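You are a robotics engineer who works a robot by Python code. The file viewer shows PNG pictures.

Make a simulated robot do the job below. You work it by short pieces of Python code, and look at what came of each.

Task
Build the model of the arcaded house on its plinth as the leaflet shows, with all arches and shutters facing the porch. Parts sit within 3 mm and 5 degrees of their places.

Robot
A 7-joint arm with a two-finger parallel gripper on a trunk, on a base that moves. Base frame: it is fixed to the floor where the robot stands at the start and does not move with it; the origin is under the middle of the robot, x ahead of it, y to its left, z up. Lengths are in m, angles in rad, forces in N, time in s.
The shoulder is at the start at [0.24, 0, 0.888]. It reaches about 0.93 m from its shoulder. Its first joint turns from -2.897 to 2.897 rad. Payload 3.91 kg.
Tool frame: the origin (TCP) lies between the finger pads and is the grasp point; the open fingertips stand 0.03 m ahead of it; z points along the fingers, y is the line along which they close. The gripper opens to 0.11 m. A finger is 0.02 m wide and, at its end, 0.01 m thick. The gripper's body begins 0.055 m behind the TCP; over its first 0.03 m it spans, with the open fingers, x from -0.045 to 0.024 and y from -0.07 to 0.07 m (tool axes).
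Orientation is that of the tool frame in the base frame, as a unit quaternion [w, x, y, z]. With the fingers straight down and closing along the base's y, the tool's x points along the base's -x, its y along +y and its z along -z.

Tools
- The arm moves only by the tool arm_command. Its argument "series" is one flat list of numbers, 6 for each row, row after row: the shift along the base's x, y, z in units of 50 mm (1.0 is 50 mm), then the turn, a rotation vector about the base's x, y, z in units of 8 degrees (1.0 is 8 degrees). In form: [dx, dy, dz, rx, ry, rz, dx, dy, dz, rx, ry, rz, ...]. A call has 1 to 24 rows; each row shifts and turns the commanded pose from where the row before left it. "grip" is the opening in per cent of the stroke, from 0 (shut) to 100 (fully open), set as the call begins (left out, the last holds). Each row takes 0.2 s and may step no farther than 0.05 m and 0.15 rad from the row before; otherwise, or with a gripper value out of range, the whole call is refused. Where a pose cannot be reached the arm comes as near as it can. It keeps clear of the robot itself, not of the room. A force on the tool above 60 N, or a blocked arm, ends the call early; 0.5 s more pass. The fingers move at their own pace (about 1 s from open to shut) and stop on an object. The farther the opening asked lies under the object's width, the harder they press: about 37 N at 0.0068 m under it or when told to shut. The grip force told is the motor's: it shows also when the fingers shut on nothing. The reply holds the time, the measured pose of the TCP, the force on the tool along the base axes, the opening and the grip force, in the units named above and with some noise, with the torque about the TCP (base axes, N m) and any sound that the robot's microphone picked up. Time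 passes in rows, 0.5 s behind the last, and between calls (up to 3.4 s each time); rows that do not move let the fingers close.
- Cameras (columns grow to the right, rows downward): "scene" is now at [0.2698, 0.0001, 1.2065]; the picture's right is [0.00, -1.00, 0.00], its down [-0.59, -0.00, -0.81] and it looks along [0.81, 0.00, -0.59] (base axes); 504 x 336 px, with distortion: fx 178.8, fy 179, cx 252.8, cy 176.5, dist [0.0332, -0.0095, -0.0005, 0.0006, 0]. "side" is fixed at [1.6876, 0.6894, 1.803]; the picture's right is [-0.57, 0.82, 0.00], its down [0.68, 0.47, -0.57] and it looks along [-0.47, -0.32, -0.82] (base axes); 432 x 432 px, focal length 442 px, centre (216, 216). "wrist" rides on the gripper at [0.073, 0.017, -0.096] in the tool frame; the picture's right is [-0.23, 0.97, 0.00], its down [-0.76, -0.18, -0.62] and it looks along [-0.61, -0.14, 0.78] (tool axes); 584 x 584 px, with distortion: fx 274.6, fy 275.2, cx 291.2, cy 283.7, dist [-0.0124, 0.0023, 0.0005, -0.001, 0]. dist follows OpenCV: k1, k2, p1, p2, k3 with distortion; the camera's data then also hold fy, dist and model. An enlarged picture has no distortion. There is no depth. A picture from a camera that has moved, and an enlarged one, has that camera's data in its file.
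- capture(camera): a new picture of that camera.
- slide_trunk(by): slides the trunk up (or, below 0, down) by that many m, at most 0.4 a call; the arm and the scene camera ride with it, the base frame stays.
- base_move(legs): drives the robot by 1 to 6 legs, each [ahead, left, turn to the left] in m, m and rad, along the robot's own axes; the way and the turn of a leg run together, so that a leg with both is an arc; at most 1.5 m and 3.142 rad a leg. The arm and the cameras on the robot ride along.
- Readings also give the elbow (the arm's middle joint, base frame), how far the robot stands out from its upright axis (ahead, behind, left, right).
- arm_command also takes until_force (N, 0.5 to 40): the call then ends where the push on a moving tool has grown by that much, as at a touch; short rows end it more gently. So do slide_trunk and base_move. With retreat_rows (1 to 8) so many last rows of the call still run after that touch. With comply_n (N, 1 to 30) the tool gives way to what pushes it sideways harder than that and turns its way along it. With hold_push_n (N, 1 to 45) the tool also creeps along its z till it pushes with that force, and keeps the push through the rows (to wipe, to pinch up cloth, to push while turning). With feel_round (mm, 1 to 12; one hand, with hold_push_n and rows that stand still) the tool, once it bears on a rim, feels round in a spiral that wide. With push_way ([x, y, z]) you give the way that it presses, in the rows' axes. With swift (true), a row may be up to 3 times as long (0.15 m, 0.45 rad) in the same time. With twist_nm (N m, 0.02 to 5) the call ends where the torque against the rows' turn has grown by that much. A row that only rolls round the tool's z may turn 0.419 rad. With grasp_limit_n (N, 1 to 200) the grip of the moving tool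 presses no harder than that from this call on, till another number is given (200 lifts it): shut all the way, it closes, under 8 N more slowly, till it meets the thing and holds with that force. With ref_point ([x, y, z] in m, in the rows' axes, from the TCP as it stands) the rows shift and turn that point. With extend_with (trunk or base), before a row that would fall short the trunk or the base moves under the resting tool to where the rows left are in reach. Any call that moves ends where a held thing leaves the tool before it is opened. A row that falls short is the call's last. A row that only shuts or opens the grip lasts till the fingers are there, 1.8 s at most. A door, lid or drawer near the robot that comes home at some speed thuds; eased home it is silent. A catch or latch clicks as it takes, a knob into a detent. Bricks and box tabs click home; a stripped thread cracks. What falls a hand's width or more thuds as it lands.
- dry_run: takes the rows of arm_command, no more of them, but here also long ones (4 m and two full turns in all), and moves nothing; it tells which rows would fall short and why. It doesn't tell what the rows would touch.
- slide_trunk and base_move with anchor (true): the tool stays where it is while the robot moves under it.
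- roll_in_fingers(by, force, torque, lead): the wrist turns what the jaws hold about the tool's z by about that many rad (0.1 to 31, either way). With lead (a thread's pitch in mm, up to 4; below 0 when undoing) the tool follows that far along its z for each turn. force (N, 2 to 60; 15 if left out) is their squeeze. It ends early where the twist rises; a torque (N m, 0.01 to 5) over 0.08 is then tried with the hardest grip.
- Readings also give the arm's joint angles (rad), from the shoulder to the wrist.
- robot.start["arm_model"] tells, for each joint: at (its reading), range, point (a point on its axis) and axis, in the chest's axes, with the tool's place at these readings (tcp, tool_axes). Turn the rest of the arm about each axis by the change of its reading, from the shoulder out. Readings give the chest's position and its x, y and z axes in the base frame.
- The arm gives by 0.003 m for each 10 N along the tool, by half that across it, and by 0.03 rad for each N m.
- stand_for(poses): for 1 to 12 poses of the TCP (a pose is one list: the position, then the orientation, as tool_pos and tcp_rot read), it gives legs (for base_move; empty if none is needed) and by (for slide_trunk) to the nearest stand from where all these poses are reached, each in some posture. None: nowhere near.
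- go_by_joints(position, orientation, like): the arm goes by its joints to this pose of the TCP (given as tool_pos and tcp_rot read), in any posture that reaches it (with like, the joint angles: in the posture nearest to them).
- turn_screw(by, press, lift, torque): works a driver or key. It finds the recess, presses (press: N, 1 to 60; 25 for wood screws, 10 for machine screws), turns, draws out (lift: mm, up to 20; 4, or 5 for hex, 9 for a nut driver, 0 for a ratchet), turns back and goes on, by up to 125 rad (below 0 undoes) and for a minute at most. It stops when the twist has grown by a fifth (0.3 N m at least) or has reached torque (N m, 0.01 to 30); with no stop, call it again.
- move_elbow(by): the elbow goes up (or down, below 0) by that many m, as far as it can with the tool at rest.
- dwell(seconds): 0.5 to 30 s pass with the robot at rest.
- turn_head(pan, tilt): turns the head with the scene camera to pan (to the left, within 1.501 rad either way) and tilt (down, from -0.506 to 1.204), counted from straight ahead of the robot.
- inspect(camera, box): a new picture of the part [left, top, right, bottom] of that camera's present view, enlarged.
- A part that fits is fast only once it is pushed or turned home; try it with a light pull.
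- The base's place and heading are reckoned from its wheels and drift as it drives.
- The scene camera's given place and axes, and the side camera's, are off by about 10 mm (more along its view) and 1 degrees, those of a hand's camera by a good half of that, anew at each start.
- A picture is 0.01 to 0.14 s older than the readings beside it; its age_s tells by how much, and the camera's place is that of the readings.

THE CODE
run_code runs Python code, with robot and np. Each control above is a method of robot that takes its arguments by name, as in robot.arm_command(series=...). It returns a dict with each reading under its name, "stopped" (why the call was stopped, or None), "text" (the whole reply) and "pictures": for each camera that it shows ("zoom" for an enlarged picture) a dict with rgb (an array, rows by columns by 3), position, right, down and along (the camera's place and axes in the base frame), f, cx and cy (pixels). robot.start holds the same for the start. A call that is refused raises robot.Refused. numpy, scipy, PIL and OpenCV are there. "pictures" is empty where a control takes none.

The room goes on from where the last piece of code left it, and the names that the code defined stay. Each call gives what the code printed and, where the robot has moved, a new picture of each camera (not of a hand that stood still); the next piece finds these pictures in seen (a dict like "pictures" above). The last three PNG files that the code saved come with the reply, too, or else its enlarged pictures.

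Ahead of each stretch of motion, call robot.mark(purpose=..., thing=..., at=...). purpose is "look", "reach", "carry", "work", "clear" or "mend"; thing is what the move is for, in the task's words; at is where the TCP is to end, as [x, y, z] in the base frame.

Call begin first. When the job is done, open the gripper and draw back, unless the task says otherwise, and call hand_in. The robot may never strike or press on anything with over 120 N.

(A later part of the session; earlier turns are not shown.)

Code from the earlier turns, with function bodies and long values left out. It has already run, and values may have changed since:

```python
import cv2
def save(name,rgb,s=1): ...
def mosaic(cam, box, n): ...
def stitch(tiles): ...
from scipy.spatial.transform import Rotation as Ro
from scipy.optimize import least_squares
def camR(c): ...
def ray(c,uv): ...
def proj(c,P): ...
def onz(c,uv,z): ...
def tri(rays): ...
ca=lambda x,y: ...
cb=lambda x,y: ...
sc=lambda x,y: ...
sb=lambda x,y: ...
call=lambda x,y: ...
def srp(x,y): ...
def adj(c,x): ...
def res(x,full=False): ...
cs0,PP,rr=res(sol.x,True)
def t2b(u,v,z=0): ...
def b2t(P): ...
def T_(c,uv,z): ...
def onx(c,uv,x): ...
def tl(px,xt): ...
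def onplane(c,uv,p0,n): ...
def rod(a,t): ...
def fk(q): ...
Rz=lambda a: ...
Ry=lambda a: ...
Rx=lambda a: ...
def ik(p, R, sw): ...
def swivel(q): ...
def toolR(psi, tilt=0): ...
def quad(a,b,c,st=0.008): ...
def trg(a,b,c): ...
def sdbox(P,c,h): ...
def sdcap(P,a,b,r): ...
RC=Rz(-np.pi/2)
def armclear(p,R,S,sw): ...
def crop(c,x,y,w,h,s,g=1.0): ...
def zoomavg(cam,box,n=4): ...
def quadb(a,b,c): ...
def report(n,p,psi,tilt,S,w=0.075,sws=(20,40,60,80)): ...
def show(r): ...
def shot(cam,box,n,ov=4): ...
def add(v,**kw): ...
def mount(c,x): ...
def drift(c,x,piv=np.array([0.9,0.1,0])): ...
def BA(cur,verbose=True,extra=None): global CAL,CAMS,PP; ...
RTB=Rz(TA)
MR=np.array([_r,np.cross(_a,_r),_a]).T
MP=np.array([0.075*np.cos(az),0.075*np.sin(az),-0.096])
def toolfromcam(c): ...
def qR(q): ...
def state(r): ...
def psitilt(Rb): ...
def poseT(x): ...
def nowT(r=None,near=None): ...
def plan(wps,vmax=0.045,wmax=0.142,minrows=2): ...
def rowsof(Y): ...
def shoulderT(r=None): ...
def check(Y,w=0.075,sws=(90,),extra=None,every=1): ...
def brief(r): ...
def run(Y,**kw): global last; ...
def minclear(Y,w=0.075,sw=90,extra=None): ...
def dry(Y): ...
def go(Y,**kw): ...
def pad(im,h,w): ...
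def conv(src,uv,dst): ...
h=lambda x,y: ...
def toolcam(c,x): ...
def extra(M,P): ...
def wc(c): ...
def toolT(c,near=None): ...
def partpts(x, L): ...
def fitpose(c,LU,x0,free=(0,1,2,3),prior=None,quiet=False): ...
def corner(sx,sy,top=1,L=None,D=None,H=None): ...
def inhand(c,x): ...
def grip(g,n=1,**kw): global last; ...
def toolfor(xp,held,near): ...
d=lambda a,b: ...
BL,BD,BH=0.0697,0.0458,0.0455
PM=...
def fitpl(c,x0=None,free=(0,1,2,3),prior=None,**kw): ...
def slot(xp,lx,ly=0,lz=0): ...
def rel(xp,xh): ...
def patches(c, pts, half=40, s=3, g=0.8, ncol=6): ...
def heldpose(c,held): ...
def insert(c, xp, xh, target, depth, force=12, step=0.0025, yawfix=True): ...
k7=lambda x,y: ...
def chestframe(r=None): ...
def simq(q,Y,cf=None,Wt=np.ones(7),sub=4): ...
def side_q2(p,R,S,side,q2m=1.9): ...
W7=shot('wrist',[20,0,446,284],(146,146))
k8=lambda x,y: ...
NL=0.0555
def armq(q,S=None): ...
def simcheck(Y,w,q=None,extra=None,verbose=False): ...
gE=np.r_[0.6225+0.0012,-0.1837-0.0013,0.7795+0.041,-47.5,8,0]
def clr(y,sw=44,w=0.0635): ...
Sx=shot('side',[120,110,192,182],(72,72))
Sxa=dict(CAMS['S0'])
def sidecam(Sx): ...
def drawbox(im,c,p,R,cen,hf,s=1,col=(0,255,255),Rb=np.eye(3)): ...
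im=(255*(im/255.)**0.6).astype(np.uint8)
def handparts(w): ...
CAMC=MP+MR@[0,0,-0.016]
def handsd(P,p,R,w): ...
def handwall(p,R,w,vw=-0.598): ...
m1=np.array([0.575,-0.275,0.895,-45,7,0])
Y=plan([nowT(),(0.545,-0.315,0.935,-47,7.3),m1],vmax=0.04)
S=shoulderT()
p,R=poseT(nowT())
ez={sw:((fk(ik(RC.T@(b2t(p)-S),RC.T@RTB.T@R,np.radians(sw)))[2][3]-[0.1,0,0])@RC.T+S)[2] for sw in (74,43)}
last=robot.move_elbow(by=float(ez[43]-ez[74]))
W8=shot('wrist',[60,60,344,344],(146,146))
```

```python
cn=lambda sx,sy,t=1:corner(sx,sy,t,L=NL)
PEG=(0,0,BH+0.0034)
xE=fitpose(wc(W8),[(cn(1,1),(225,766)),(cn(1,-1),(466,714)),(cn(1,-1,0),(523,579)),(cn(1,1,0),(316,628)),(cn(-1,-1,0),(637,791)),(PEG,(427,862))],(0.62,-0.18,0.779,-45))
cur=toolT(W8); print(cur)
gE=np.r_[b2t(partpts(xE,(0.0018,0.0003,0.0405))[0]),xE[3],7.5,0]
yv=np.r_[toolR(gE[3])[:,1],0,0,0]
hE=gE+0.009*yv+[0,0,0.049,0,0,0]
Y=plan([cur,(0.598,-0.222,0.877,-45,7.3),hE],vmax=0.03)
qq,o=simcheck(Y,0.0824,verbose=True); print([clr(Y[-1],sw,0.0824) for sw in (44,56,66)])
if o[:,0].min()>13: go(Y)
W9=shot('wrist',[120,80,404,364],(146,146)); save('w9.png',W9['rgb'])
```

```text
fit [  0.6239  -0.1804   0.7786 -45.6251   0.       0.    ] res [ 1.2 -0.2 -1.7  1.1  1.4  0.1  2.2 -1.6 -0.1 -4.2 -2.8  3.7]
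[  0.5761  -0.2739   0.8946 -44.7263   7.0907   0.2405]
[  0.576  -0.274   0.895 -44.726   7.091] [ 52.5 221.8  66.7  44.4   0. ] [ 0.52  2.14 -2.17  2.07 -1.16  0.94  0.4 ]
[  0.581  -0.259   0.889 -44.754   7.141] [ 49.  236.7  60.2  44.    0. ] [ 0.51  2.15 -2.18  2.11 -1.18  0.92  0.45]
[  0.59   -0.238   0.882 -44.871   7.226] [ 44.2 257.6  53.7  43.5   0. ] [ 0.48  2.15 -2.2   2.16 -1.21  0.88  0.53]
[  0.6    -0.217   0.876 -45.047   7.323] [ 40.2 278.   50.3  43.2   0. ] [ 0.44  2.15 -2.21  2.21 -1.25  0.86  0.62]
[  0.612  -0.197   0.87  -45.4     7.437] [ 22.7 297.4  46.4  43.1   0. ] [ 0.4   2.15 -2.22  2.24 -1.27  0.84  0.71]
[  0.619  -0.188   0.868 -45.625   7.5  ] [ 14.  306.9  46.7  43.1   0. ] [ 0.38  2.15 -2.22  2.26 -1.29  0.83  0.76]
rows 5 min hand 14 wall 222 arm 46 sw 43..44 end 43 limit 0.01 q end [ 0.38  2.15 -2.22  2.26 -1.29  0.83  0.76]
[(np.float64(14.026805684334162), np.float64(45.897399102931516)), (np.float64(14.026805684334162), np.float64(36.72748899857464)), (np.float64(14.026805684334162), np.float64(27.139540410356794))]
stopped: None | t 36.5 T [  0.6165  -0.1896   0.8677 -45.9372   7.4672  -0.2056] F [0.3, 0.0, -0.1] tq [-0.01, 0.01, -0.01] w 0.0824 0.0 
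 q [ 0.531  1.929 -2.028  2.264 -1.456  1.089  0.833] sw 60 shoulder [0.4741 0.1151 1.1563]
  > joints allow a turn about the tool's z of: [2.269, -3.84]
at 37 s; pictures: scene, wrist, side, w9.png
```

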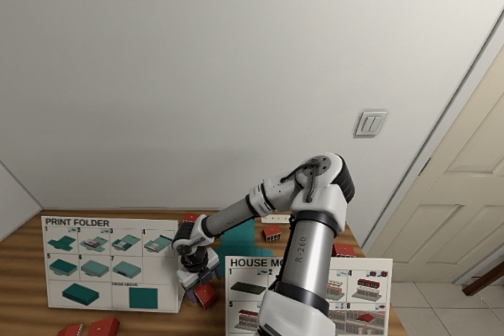

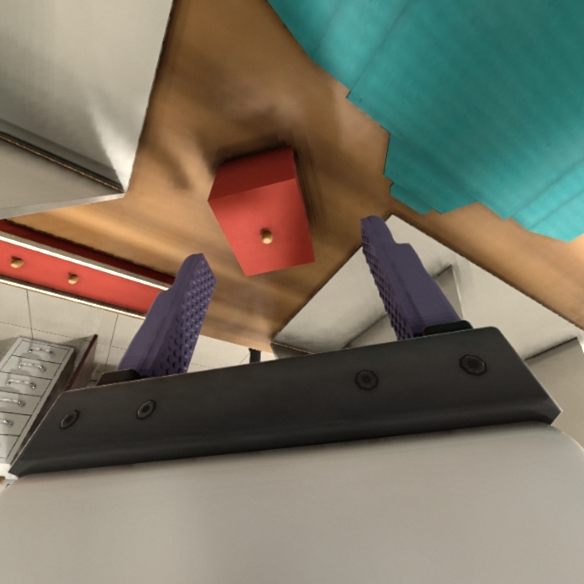

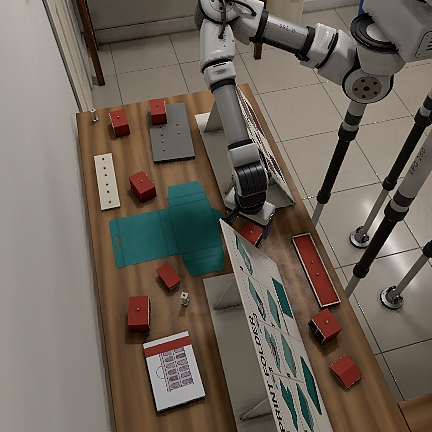

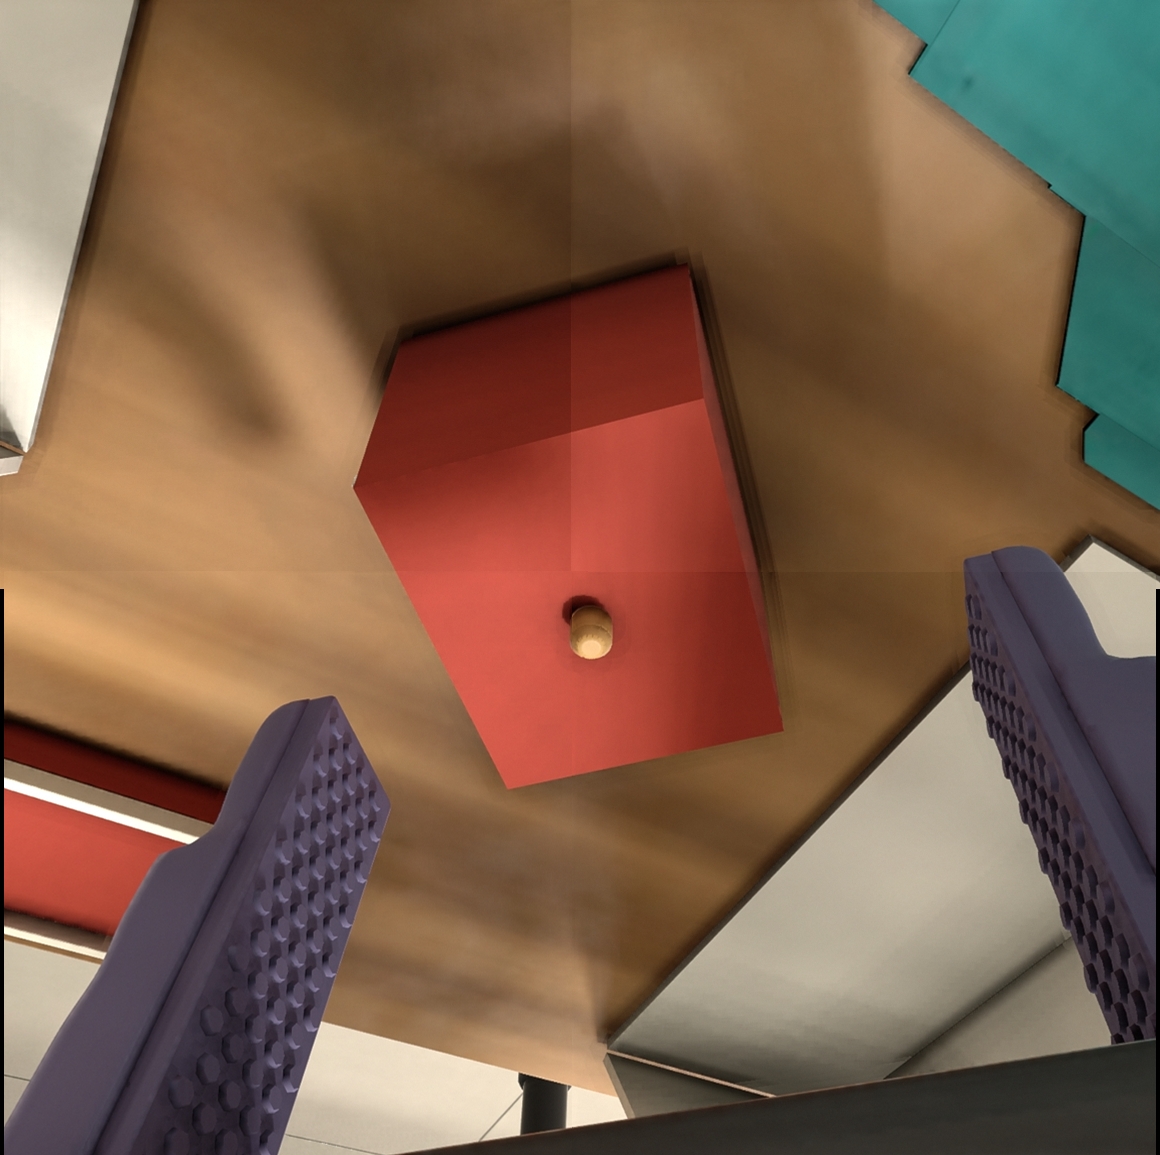

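```python
LU=[(cn(1,1),(354,488)),(cn(1,-1),(702,399)),(cn(1,-1,0),(689,263)),(cn(1,1,0),(399,345)),(cn(-1,-1),(783,731)),(cn(-1,1),(508,789))]
xE=fitpose(wc(W9),LU,xE)
for L_ in (0.054,0.055,0.056):
    c_=lambda sx,sy,t=1:corner(sx,sy,t,L=L_)
    fitpose(wc(W9),[(c_(*a),u) for a,(l,u) in zip([(1,1),(1,-1),(1,-1,0),(1,1,0),(-1,-1),(-1,1)],LU)],xE)
cur=toolT(W9); print(cur,nowT()); S=shoulderT()
for t in (7.5,9.5,11):
    for dz in (0.0405,0.048):
        g=np.r_[b2t(partpts(xE,(0.003,0,dz))[0]),xE[3],t,0]; print(t,dz,np.round(clr(g,60,0.0824)),np.round(clr(g,64,0.0824)))
```

```text
fit [  0.6213  -0.1835   0.7793 -45.3303   0.       0.    ] res [-0.8  2.5  0.7  1.3 -2.8 -0.4  2.8 -3.7  0.4 -0.5 -0.3 -0. ]
fit [  0.622   -0.1846   0.7809 -45.2265   0.       0.    ] res [-2.3  5.1  2.8  2.4 -1.3 -0.8  1.9 -2.8  1.6 -3.8 -3.  -2. ]
fit [  0.6215  -0.1839   0.7799 -45.296    0.       0.    ] res [-1.3  3.3  1.4  1.6 -2.3 -0.5  2.5 -3.4  0.8 -1.6 -1.2 -0.7]
fit [  0.6211  -0.1831   0.7788 -45.3643   0.       0.    ] res [-0.3  1.6  0.1  0.9 -3.3 -0.3  3.1 -3.9 -0.   0.6  0.6  0.6]
[  0.616   -0.1893   0.868  -45.8491   7.4677  -0.4222] [  0.6165  -0.1896   0.8677 -45.9372   7.4672  -0.2056]
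7.5 0.0405 [23.  8.] [23.  3.]
7.5 0.048 [25. 11.] [25.  7.]
9.5 0.0405 [21. 12.] [21.  8.]
9.5 0.048 [24. 16.] [24. 11.]
11 0.0405 [17. 16.] [17. 12.]
11 0.048 [20. 19.] [20. 15.]
at 37 s; pictures: none, as the robot has not moved
```

```python
gE=np.r_[b2t(partpts(xE,(0.003,0.0002,0.0475))[0]),xE[3],10,0]
Y=plan([cur,gE+0.006*yv+[0,0,0.018,0,-0.8,0],gE],vmax=0.015)
qq,o=simcheck(Y,0.0824,verbose=True)
go(Y)
Wg=shot('wrist',[150,110,434,394],(146,146)); save('wg.png',Wg['rgb'],0.7); print(gE,toolT(Wg))
```

```text
[  0.616  -0.189   0.868 -45.849   7.468] [ 16.7 305.7  33.2  59.6   0.2] [ 0.53  1.93 -2.03  2.26 -1.46  1.09  0.83]
[  0.617  -0.19    0.859 -45.555   8.254] [ 18.9 304.4  29.2  59.9   0.3] [ 0.51  1.91 -2.05  2.25 -1.46  1.09  0.82]
[  0.619  -0.19    0.846 -45.331   9.154] [ 24.  303.3  24.2  60.1   0.3] [ 0.49  1.88 -2.08  2.22 -1.47  1.09  0.82]
[  0.622  -0.188   0.833 -45.33    9.782] [ 25.6 304.7  19.2  60.3   0.3] [ 0.46  1.86 -2.1   2.2  -1.49  1.09  0.83]
[  0.624  -0.186   0.827 -45.33   10.   ] [ 23.4 306.5  16.6  60.4   0.3] [ 0.45  1.84 -2.12  2.2  -1.5   1.08  0.84]
rows 4 min hand 17 wall 303 arm 17 sw 60..60 end 60 limit 0.24 q end [ 0.45  1.84 -2.12  2.2  -1.5   1.08  0.84]
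stopped: None | t 37.8 T [  0.6244  -0.1862   0.8265 -45.4625  10.1112  -0.0741] F [-0.5, -0.4, -0.1] tq [0.02, 0.0, 0.01] w 0.0824 0.2 
 q [ 0.45   1.841 -2.117  2.194 -1.501  1.086  0.843] sw 61 shoulder [0.4742 0.1153 1.1565]
  > joints allow a turn about the tool's z of: [2.269, -3.84]
[  0.6236  -0.1855   0.8268 -45.3303  10.       0.    ] [  0.6239  -0.186    0.8283 -45.4008  10.1413   0.064 ]
at 38 s; pictures: scene, wrist, side, wg.png
```

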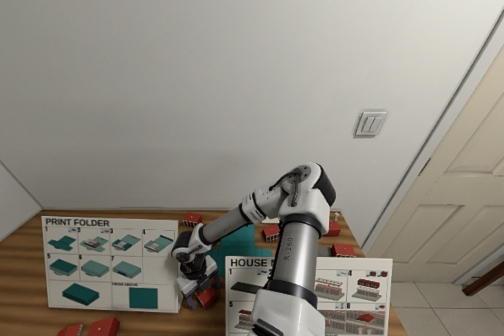

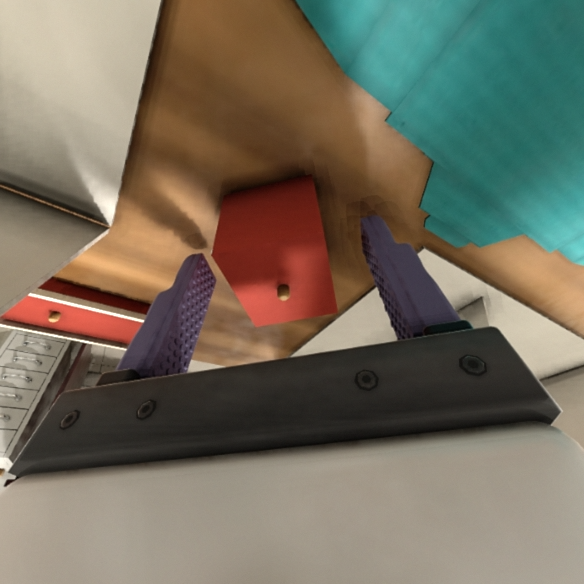

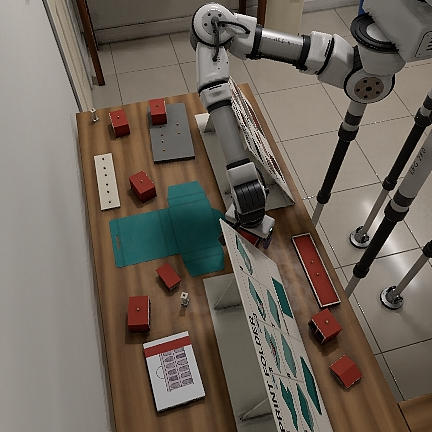

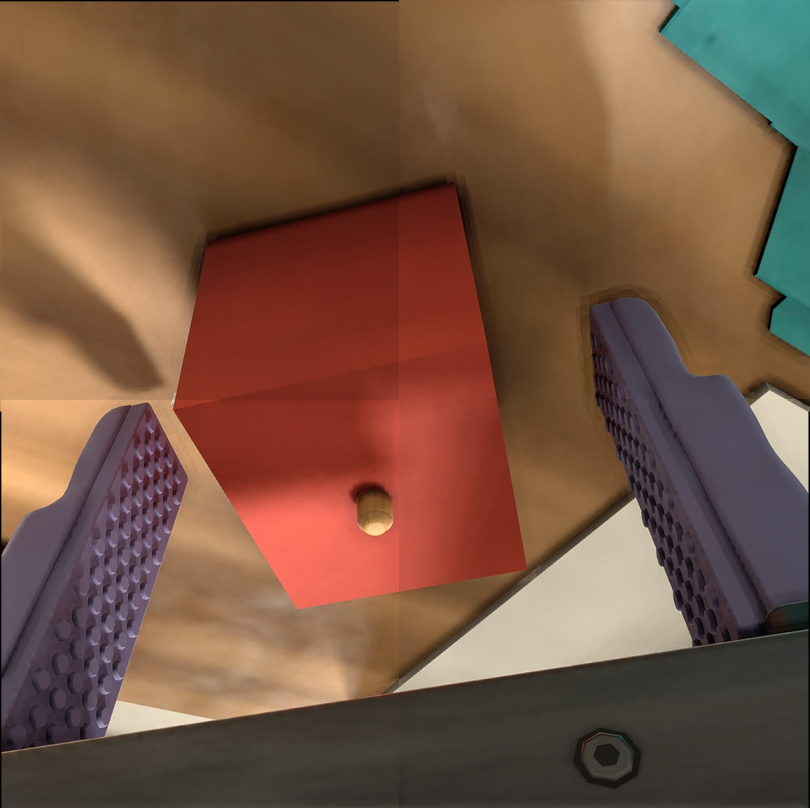

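```python
grip(0)
LU=[(cn(1,1),k7(174,409)),(cn(1,-1),k7(487,343)),(cn(1,-1,0),k7(455,182)),(cn(1,1,0),k7(206,242)),(cn(-1,-1),k7(527,570)),(cn(-1,1),k7(297,609))]
xh=fitpose(wc(Wg),LU,xE); HELD=inhand(Wg,xh); HELD[0][1]=0.0; print(HELD)
XP=np.r_[(b2t(PP['p3'])+b2t(PP['p4']))[:2]/2,0.7951,-4.8]
hov=toolfor(slot(XP,0.008,0,0.017),HELD,0); cur=nowT()
Y=plan([cur,cur+[-0.008,-0.012,0.022,0,0,0],(0.575,-0.26,0.875,-44,10),(0.48,-0.32,0.89,-25,10),(0.27,-0.341,0.875,-6,10),hov],vmax=0.045)
qq,o=simcheck(Y,0.046,verbose=True)
robot.mark(purpose='carry',thing='door block',at=poseT(toolfor(slot(XP,0),HELD,0))[0].tolist())
if o[:,:3].min()>14: go(Y)
```

```text
stopped: None | t 39.2 T [  0.6246  -0.186    0.8261 -45.4628   9.9971  -0.0785] F [0.1, 0.8, 0.2] tq [-0.02, 0.01, 0.03] w 0.0452 36.8 
 q [ 0.45   1.841 -2.117  2.194 -1.501  1.084  0.845] sw 61 shoulder [0.4743 0.1153 1.1565]
  > mean force: [-0.23, -0.01, 0.02]
  > joints allow a turn about the tool's z of: [2.269, -3.84]
fit [  0.6217  -0.1837   0.7809 -45.5904   0.       0.    ] res [-1.2  1.7 -0.4  1.1 -1.3 -1.4  4.  -1.9 -0.1 -0.2 -0.6 -0.2]
(array([0.0052, 0.    , 0.0472]), array([[ 0.9844,  0.0033, -0.1761],
       [ 0.0031, -1.    , -0.0011],
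       [-0.1761,  0.0005, -0.9844]]))
[  0.625  -0.186   0.826 -45.463   9.997] [ 22.  306.   17.1  60.5   0.3] [ 0.45  1.84 -2.12  2.19 -1.5   1.08  0.84]
[  0.615  -0.2     0.85  -45.458   9.997] [ 27.8 291.6  31.2  59.9   0.3] [ 0.5   1.89 -2.07  2.19 -1.44  1.11  0.78]
[  0.595  -0.234   0.867 -44.903   9.999] [ 31.8 258.3  37.7  59.3   0.3] [ 0.56  1.91 -2.04  2.13 -1.38  1.14  0.63]
[  0.568  -0.266   0.877 -43.429  10.   ] [ 52.8 227.5  58.4  58.9   0.2] [ 0.62  1.93 -2.03  2.07 -1.35  1.17  0.48]
[  0.536  -0.293   0.884 -36.97   10.   ] [ 84.1 208.1  89.2  58.5   0.2] [ 0.68  1.93 -2.02  2.02 -1.35  1.19  0.26]
[  0.503  -0.312   0.889 -29.206  10.   ] [ 90.5 198.8  99.6  58.3   0.2] [ 0.74  1.94 -2.02  1.99 -1.37  1.21  0.05]
[  0.463  -0.323   0.89  -22.706  10.   ] [ 98.  197.  100.9  57.8   0.2] [ 0.82  1.94 -2.02  1.97 -1.39  1.2  -0.15]
[  0.42   -0.33    0.888 -17.529  10.   ] [103.5 198.2  97.7  57.2   0.2] [ 0.9   1.95 -2.03  1.96 -1.42  1.19 -0.32]
[  0.378  -0.335   0.885 -13.014  10.   ] [108.5 196.   92.6  56.8   0.2] [ 0.98  1.94 -2.05  1.94 -1.44  1.17 -0.49]
[ 0.335 -0.339  0.882 -9.353 10.   ] [112.8 194.5  86.2  56.4   0.2] [ 1.05  1.94 -2.06  1.9  -1.46  1.15 -0.64]
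[ 0.292 -0.341  0.877 -6.79  10.   ] [115.8 194.2  78.8  56.2   0.2] [ 1.11  1.93 -2.08  1.86 -1.47  1.13 -0.79]
[ 0.25  -0.341  0.872 -5.497 10.013] [114.  194.7  70.4  56.    0.3] [ 1.16  1.91 -2.09  1.8  -1.47  1.11 -0.91]
[ 0.208 -0.339  0.864 -4.729 10.093] [111.1 196.5  59.7  55.9   0.3] [ 1.2   1.89 -2.11  1.73 -1.48  1.1  -1.03]
[ 0.187 -0.338  0.859 -4.61  10.141] [108.9 197.8  53.8  55.9   0.3] [ 1.22  1.87 -2.12  1.7  -1.48  1.09 -1.08]
rows 13 min hand 22 wall 194 arm 17 sw 56..61 end 56 limit 0.22 q end [ 1.22  1.87 -2.12  1.7  -1.48  1.09 -1.08]
stopped: None | t 42.3 T [ 0.1866 -0.3373  0.8603 -4.5474 10.1636  0.3845] F [-0.8, 0.8, -0.9] tq [-0.02, 0.0, 0.0] w 0.0452 36.2 
 q [ 1.241  1.843 -2.084  1.695 -1.504  1.129 -1.08 ] sw 59 shoulder [0.4743 0.1153 1.156 ]
  > joints allow a turn about the tool's z of: [4.189, -1.92]
at 42 s; pictures: scene, wrist, side
```

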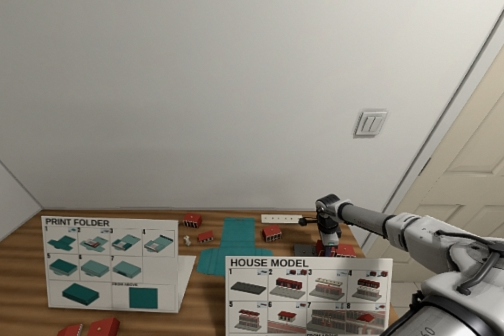

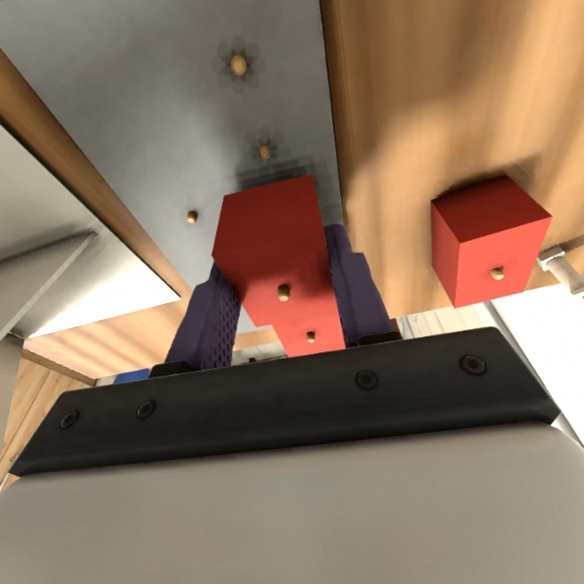

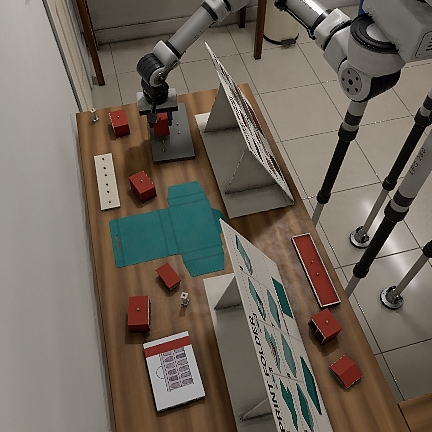

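```python
def wshot(box=(130,20,414,362)):
    c=shot('wrist',list(box),(146,146)); 
    hh=int((box[3]-283.7)/275.2*c['f']+c['cy'])+5; c['rgb']=c['rgb'][:hh]; return c
W10=wshot(); save('w.png',W10['rgb'])
Sx=sidecam(shot('side',[125,90,197,162],(72,72))); save('sx.png',Sx['rgb'],2)
```

```text
at 42 s; pictures: w.png, sx.png
```

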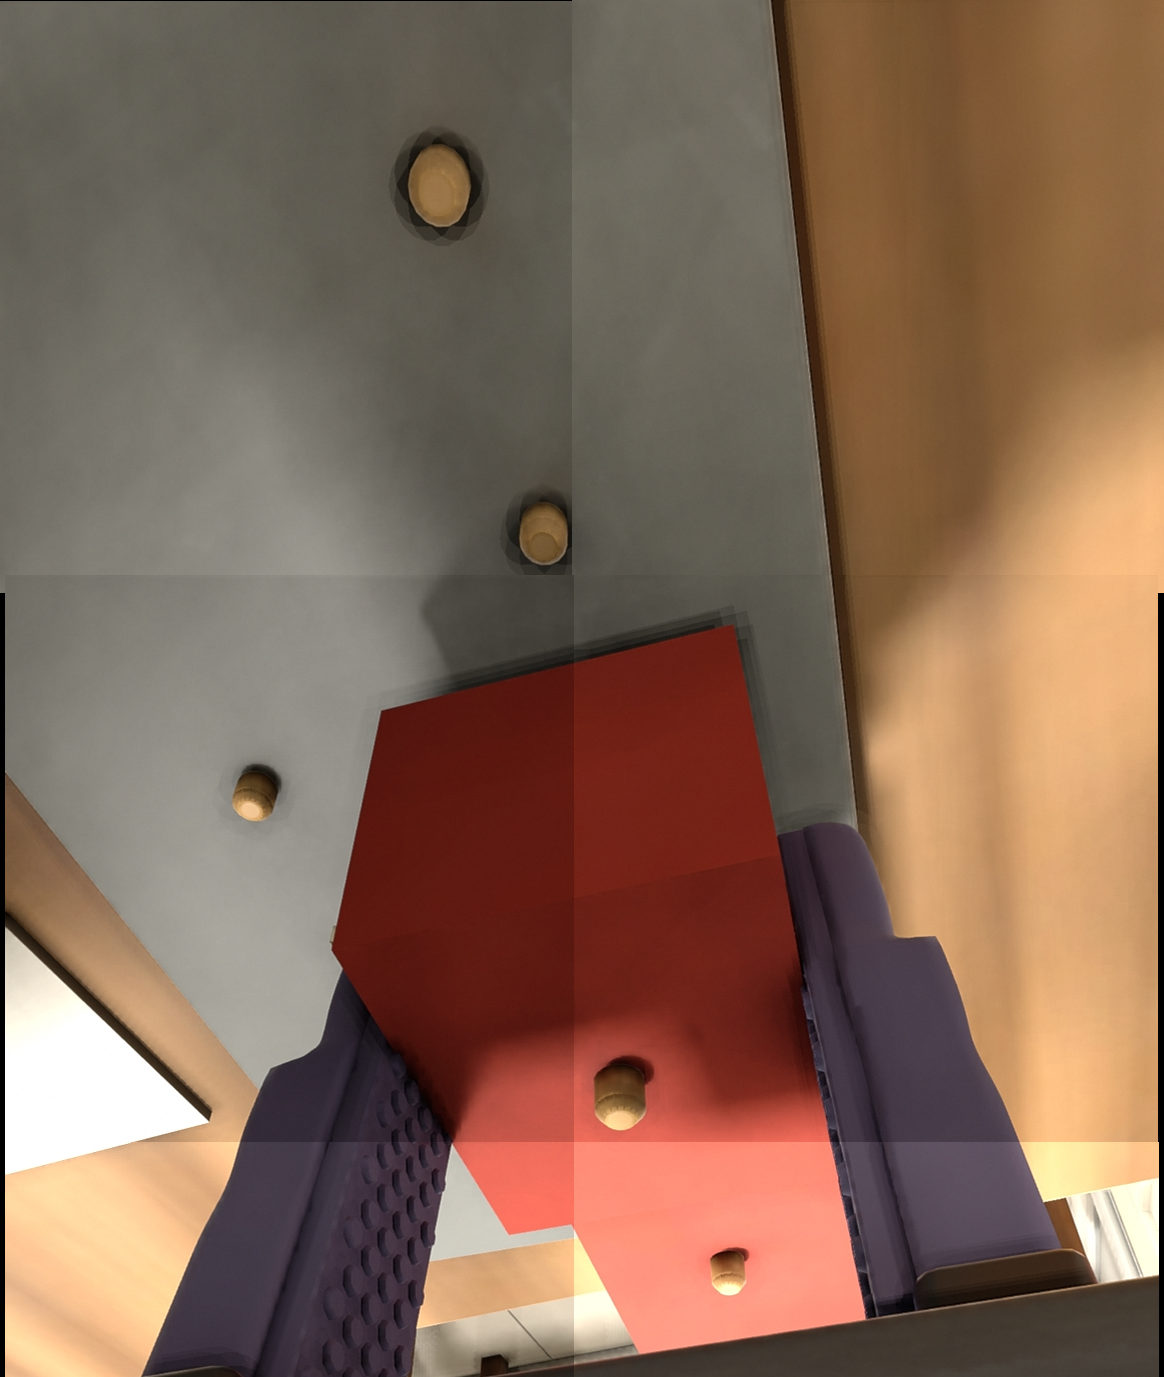

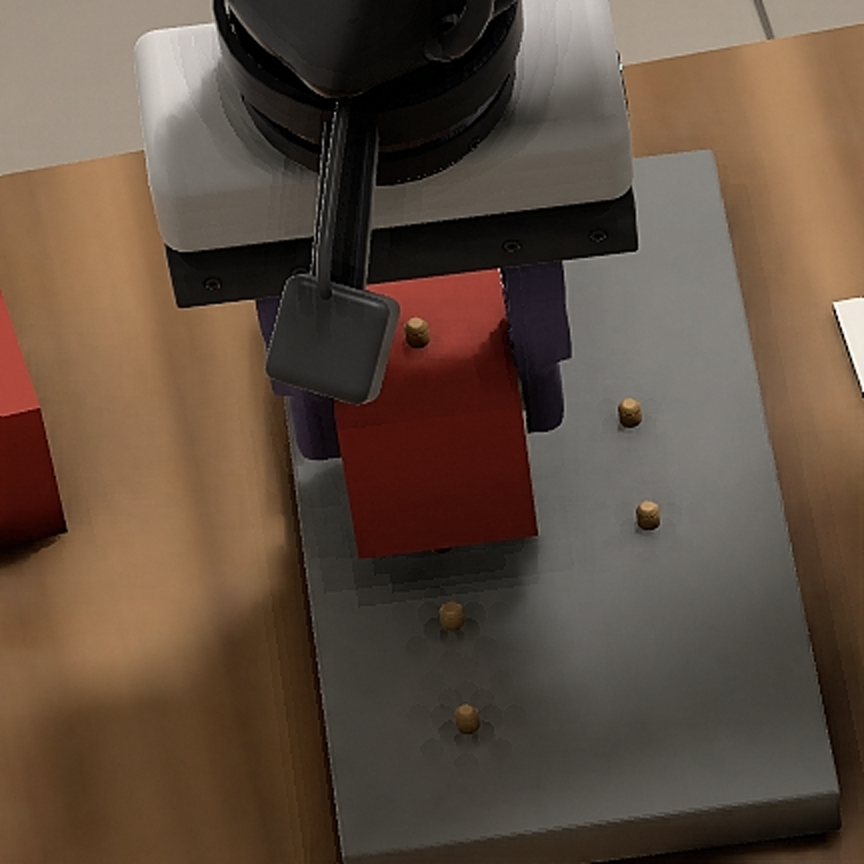

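```python
PM['A']=(-.0637,0,BH+.0034); PM['E']=(0,0,BH+.0034); PM['D']=(.0637,0,BH+.0034)
xp=fitpl(W10,p6=(439,185),p5=(543,533),q2=(254,795),A=(728,1273))
U=[(381,711),(734,624),(332,950),(781,855),(509,1235),(620,1097)]
def LUb(L,D,H): return list(zip([(L/2,D/2,0),(L/2,-D/2,0),(L/2,D/2,H),(L/2,-D/2,H),(-L/2,D/2,H),(0,0,H+.0034)],U))
xh0=heldpose(W10,HELD); print('pred',rel(xp,xh0))
xh=fitpose(wc(W10),LUb(NL,BD,BH),xh0,free=range(6)); print(rel(xp,xh))
def f_(y):
    LU=LUb(y[6],BD,y[7]); return (proj(wc(W10),partpts(y[:6],[a for a,b in LU]))-np.array(U)).ravel()
s_=least_squares(f_,np.r_[xh,NL,BH],x_scale=[.001]*3+[1]*3+[.001]*2); print(s_.x,np.round(s_.fun,1),rel(xp,s_.x[:6]))
print(d('Ab2b','Af2b'),d('Ab1b','Af1b') if 'Ab1b' in PP else '')
```

```text
fit [ 0.1746 -0.3375  0.7953 -4.6168  0.      0.    ] res [-0.5 -1.1  0.9  0.7  0.7  1.6 -1.2 -1. ]
pred [ 7.3325  1.8367 17.0551 -0.1026  0.0476  0.3098]
fit [ 0.1818 -0.3362  0.8124 -4.7547  0.2389  0.5953] res [ 1.5 -1.6 -2.1 -0.2  1.3 -0.3 -0.7 -1.4 -0.5 -0.7  0.4  4.3]
[ 7.1523  1.8967 17.0236 -0.1379  0.2389  0.5953]
[ 0.1825 -0.3365  0.8134 -4.5821  0.1245  0.4789  0.055   0.0448] [ 0.6  0.1 -0.6  0.2  0.1  0.2  0.  -1.8 -0.7 -2.2  0.4  3.6] [ 7.8422  1.6441 18.0825  0.0347  0.1245  0.4789]
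0.046
at 42 s; pictures: none, as the robot has not moved
```

```python
BH=0.045; NL=0.0552
def seat(c,xp,relnow,reltarget,zclear=0.010,force=15,over=0.006,step=0.003,lev=True):
    # relnow: held part in the frame xp (mm,mm,mm,deg,deg,deg); reltarget: (x,y,z) mm of its seat
    cur=toolT(c); p,R=poseT(cur); xp6=np.r_[xp,np.zeros(6-len(xp))]
    Rp=RTB@Rz(np.radians(xp6[3])); ph=t2b(*xp6[:3])+Rp@(np.array(relnow[:3])/1e3)
    Rh=Rp@Ro.from_euler('ZYX',relnow[3:],degrees=True).as_matrix()
    held=(R.T@(ph-p),R.T@Rh)
    tg=np.r_[b2t(t2b(*xp6[:3])+Rp@(np.array(reltarget[:3])/1e3)),xp6[3]+(reltarget[3] if len(reltarget)>3 else 0),0,0]
    if not lev: tg[4:]=relnow[4:]
    end=toolfor(tg,held,cur[3]); h=(relnow[2]-reltarget[2])/1e3
    Y=[cur]; up=np.array([0,0,1,0,0,0.]); lat=np.linalg.norm((end-cur)[:2])
    z1=min(h,zclear+0.002)
    n=max(1,int(np.ceil(max(lat,h-z1)/0.0045)))
    for i in range(1,n+1): Y.append(cur+(end+up*z1-cur)*i/n)
    m=int(np.ceil((z1+over)/step))
    for i in range(1,m+1): Y.append(end+up*(z1-(z1+over)*i/m))
    z0=toolfromcam(c)[0][2]; z0r=last['tool_pos'][2]
    r=run(np.array(Y),until_force=force); print('rows',len(Y)-1,'sank mm',round((z0r-r['tool_pos'][2])*1e3,1),'expected',round(h*1e3,1)); return held
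HELD=seat(W10,xp,[7.5,1.75,17.5,-0.05,0.15,0.4],[0.15,0,0],force=18,over=0.008)
W11=wshot(); save('w.png',W11['rgb'])
```

```text
stopped: stopped in row 9: the force on the tool changed by as much as was asked; the commanded pose now lies on the row's line, as far along as the tool got | t 45.0 T [ 0.1783 -0.3382  0.8428 -4.3793 10.121  -0.114 ] F [-0.9, 1.2, 3.3] tq [0.09, 0.08, -0.05] w 0.0452 36.5 
 q [ 1.237  1.812 -2.105  1.669 -1.531  1.103 -1.094] sw 59 shoulder [0.4756 0.1149 1.1546]
  > joints allow a turn about the tool's z of: [4.189, -1.92]
  > stopped in row 9: the force on the tool changed by as much as was asked; the commanded pose now lies on the row's line, as far along as the tool got
rows 9 sank mm 17.5 expected 17.5
at 45 s; pictures: scene, wrist, side, w.png
```

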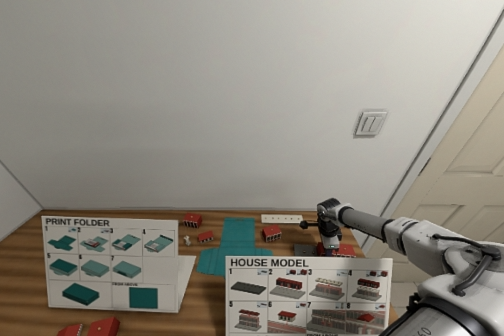

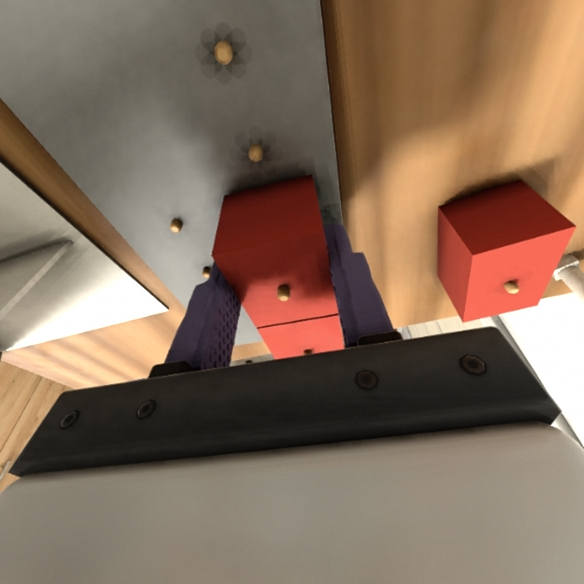

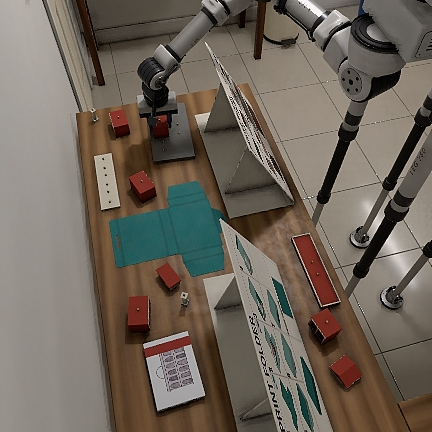

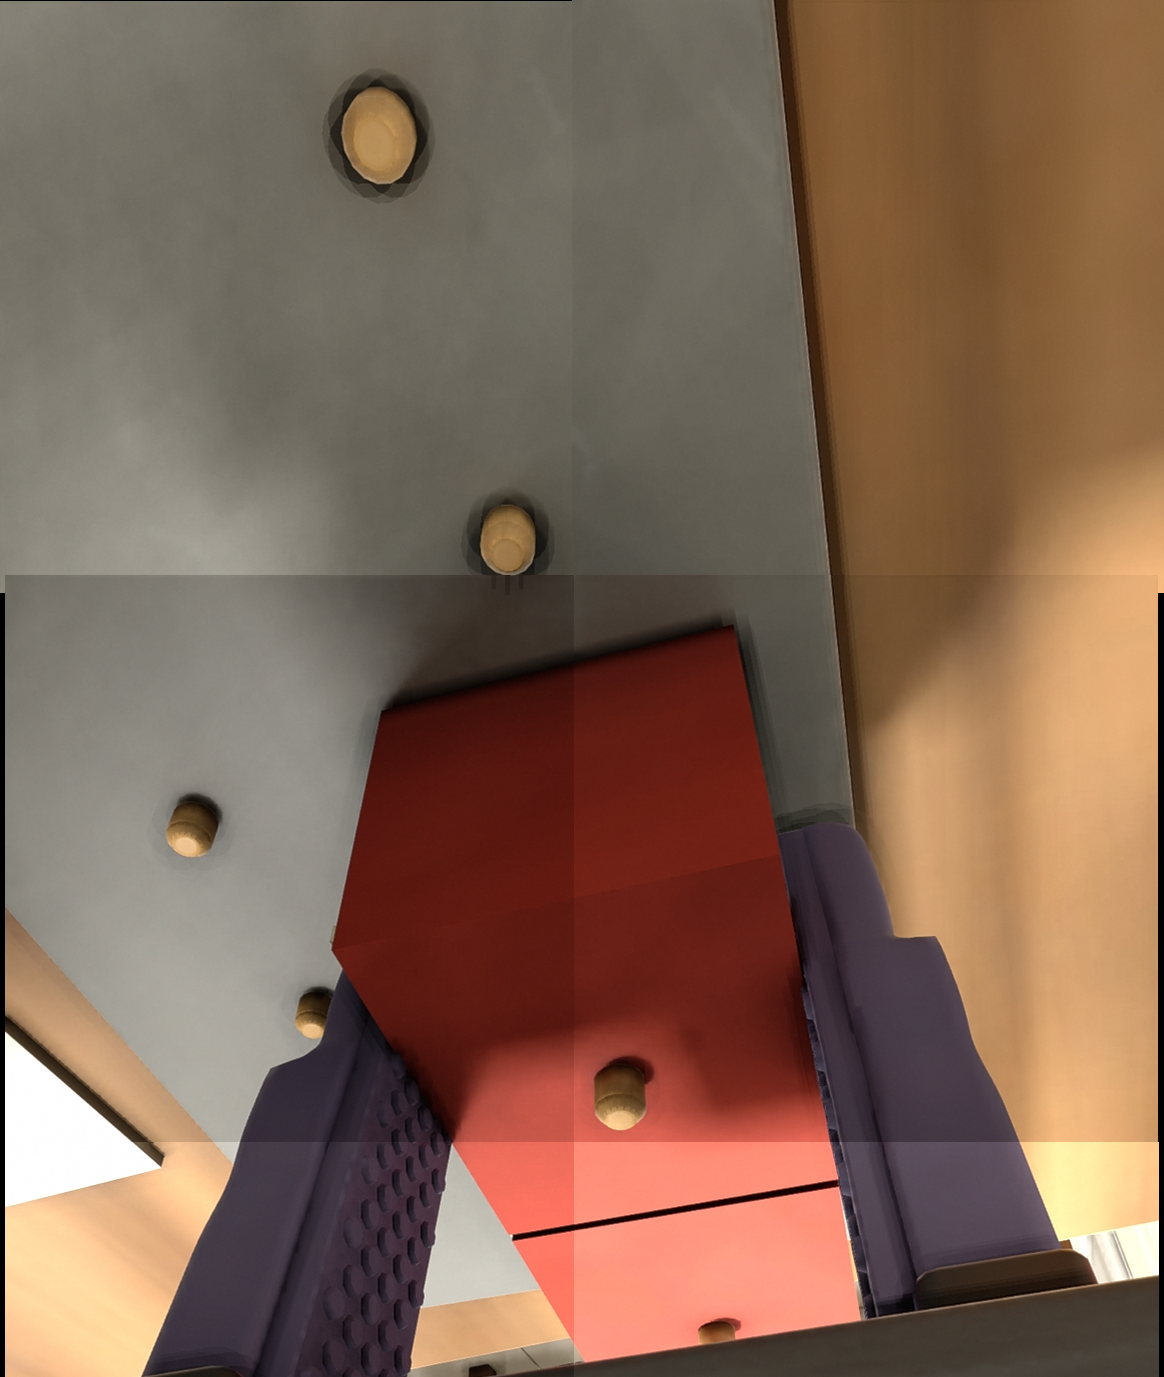

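```python
xp=fitpl(W11,p6=(379,134),p5=(508,539),q2=(192,828),q1=(314,1013))
PEG=(0,0,BH+0.0032)
xh=fitpose(wc(W11),LUb(NL,BD,BH)[:5]+[(PEG,U[5])],heldpose(W11,HELD),free=range(6)); print('seated rel',rel(xp,xh))
XP=xp.copy()[:4]
Sa=CAMS['S0']
xD=fitpose(Sa,[(corner(-1,-1),sb(142,499)),(corner(-1,1),sb(259,492)),(corner(1,1),sb(257,663)),(corner(1,-1),sb(134,669))],(0.756,-0.4986,0.7795,-10),free=(0,1,3))
cur=nowT()
hD=np.r_[xD[:2],0.7795+0.042+0.058,xD[3],0,0]
Y=plan([cur,cur+[0.007,0,0.042,0,0,0],(0.3,-0.365,0.925,-6,7),(0.58,-0.465,0.92,-9,2),hD])
qq,o=simcheck(Y,0.066,verbose=False); print(dry(Y))
robot.mark(purpose='clear',thing='door block',at=poseT(cur+[0.007,0,0.042,0,0,0])[0].tolist())
grip(60)
robot.mark(purpose='reach',thing='second arcade block',at=poseT(hD-[0,0,0.058,0,0,0])[0].tolist())
if o[:,:3].min()>20: go(Y)
W12=wshot((130,80,414,362)); save('w.png',W12['rgb'])
```

```text
fit [ 0.1747 -0.3372  0.7947 -4.8178  0.      0.    ] res [ 0.1 -0.1 -0.1  0.4 -0.7 -0.3  0.8 -0.1]
fit [ 0.1755 -0.3377  0.7964 -4.315   0.1136  0.0391] res [ 0.8 -0.4 -0.8  0.1  0.3  0.2 -0.1 -1.4 -0.6 -1.4  0.4  2.9]
seated rel [ 0.7834 -0.46    1.7299  0.5028  0.1136  0.0391]
fit [  0.7559  -0.4983   0.7795 -10.9074   0.       0.    ] res [ 0.3 -0.1  0.3 -0.3 -1.  -0.7  0.4  1.1]
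rows 16 min hand 95 wall 37 arm 36 sw 59..70 end 70 limit 0.23 q end [ 0.    1.63 -1.94  0.9  -1.29  1.32 -0.51]
every row is in reach
stopped: None | t 45.8 T [ 0.1785 -0.3369  0.8427 -4.3738  9.9716 -0.0519] F [0.3, -0.1, 0.0] tq [-0.04, 0.0, 0.02] w 0.0663 0.0 
 q [ 1.237  1.81  -2.107  1.669 -1.532  1.103 -1.093] sw 59 shoulder [0.4754 0.1147 1.1548]
  > mean force: [-0.53, -0.01, 1.24]
  > joints allow a turn about the tool's z of: [4.189, -1.92]
stopped: None | t 49.6 T [  0.7575  -0.4969   0.8785 -10.9302   0.2097   0.4386] F [-0.6, 0.0, 0.1] tq [0.02, 0.03, 0.03] w 0.0663 0.1 
 q [-0.002  1.618 -1.92   0.894 -1.307  1.339 -0.517] sw 71 shoulder [0.4752 0.1146 1.1548]
  > joints allow a turn about the tool's z of: [3.665, -2.443]
at 50 s; pictures: scene, wrist, side, w.png
```

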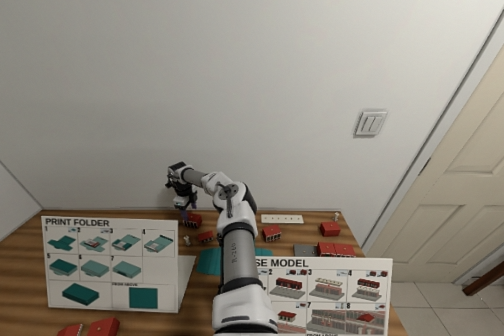

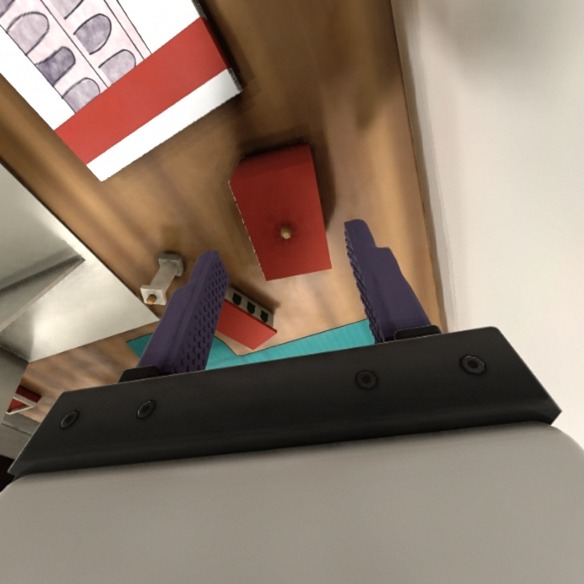

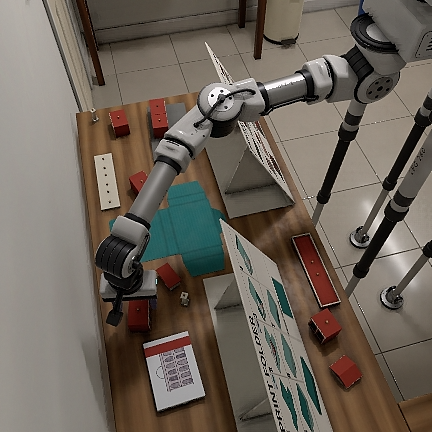

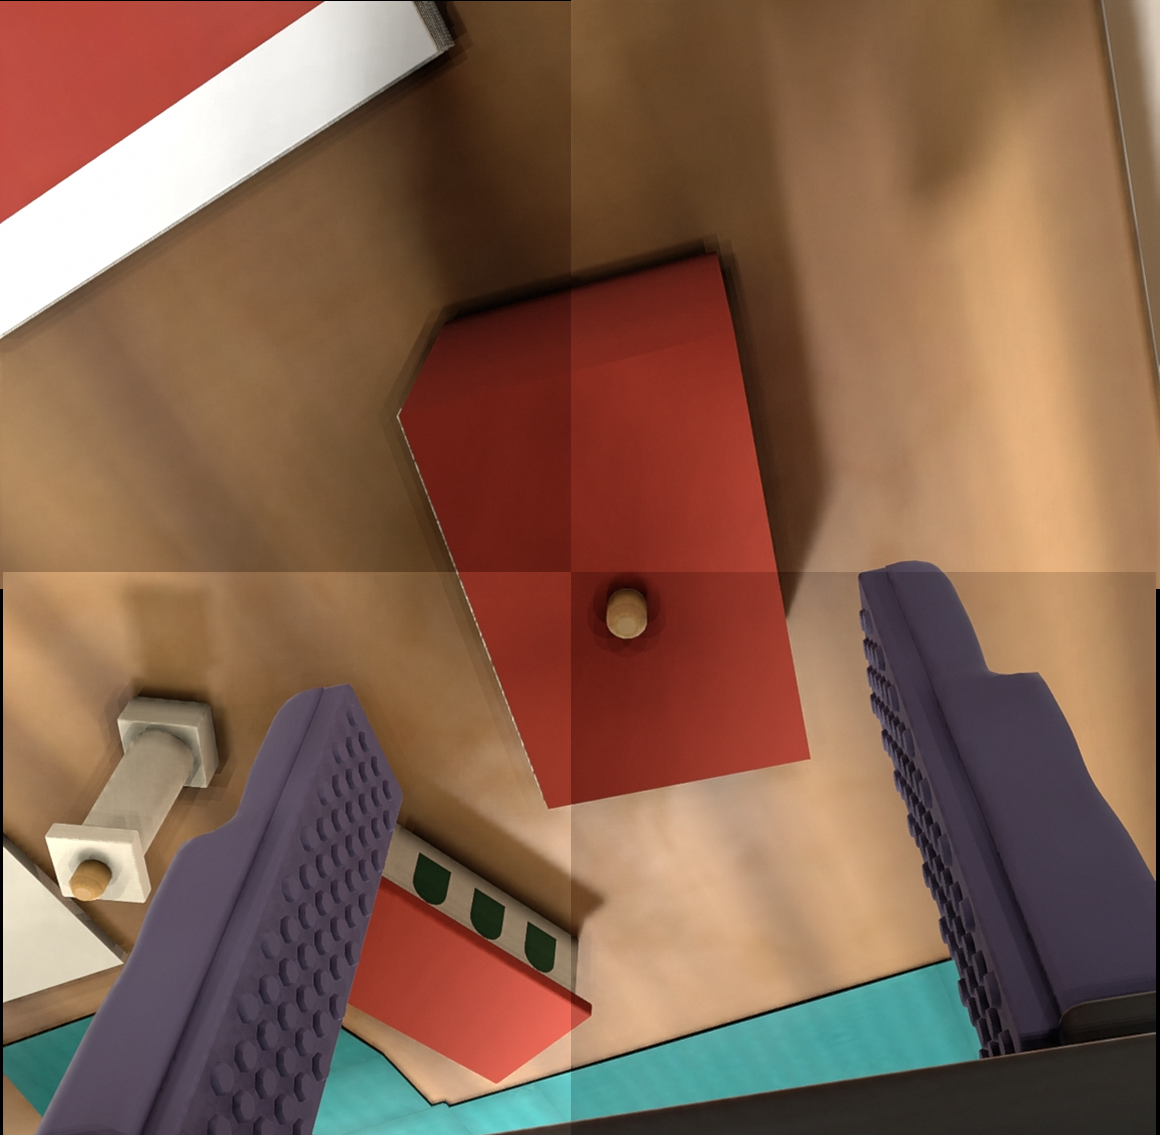

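```python
def f_(y):
    LU=LUb(*y[6:9])[:5]; x=np.r_[b2t(partpts(XP,y[:3])[0]),XP[3]+y[3],y[4:6]]
    return np.r_[(proj(wc(W11),partpts(x,[a for a,b in LU]))-np.array(U[:5])).ravel(),y[:6]/[.0005,.0005,.0001,.5,.2,.2]]
s_=least_squares(f_,np.r_[np.zeros(6),NL,BD,BH],x_scale=[.001]*3+[1]*3+[.001]*3); print(s_.x*1e3,np.round(s_.fun,1))
NL,BD,BH=s_.x[6:9]; BL=0.0697*BD/0.0459; PEG=(0,0,BH+0.0031); print(BL)
xD=fitpose(wc(W12),[(corner(1,1),(401,416)),(corner(1,-1,0),(717,253)),(corner(1,1,0),(446,323)),(corner(-1,-1),(810,759)),(corner(-1,1),(549,808)),(PEG,(627,613))],xD)
cur=toolT(W12); gD=np.r_[b2t(partpts(xD,(0,0.0002,0.043))[0]),xD[3],0,0]
Y=plan([cur,gD+[0,0,0.035,0,0,0],gD],vmax=0.018); qq,o=simcheck(Y,0.066,verbose=True)
```

```text
[ -0.705   -0.1531   0.0201 416.6702 -40.4144  -4.139   56.4536  46.4932  45.5243] [ 0.3 -0.6 -0.4  0.3 -0.1  0.5  0.2 -0.4 -0.3 -0.2 -1.4 -0.3  0.2  0.8 -0.2 -0. ]
0.07060083187030484
fit [  0.7554  -0.4984   0.7778 -10.9229   0.       0.    ] res [-0.4  0.1 -0.3 -0.6  0.9 -0.5 -0.  -1.2 -0.6 -0.6  0.4  2.5]
[  0.757  -0.498   0.879 -10.799   0.265] [147.2  37.3  47.8  70.8   0.5] [-0.    1.62 -1.92  0.89 -1.31  1.34 -0.52]
[  0.756  -0.498   0.869 -10.87    0.112] [144.9  37.3  43.8  70.8   0.6] [-0.    1.6  -1.93  0.89 -1.31  1.32 -0.52]
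[  0.755  -0.498   0.855 -10.923   0.   ] [140.4  37.3  37.7  70.8   0.6] [-0.    1.58 -1.93  0.89 -1.32  1.3  -0.52]
[  0.755  -0.498   0.842 -10.923   0.   ] [136.6  37.3  31.1  70.8   0.6] [-0.01  1.56 -1.94  0.87 -1.33  1.29 -0.52]
[  0.755  -0.498   0.828 -10.923   0.   ] [132.4  37.3  24.2  70.8   0.6] [-0.02  1.54 -1.95  0.85 -1.34  1.27 -0.53]
[  0.755  -0.498   0.821 -10.923   0.   ] [130.6  37.3  20.7  70.9   0.6] [-0.03  1.53 -1.95  0.84 -1.34  1.26 -0.54]
rows 5 min hand 131 wall 37 arm 21 sw 71..71 end 71 limit 0.55 q end [-0.03  1.53 -1.95  0.84 -1.34  1.26 -0.54]
at 50 s; pictures: none, as the robot has not moved
```

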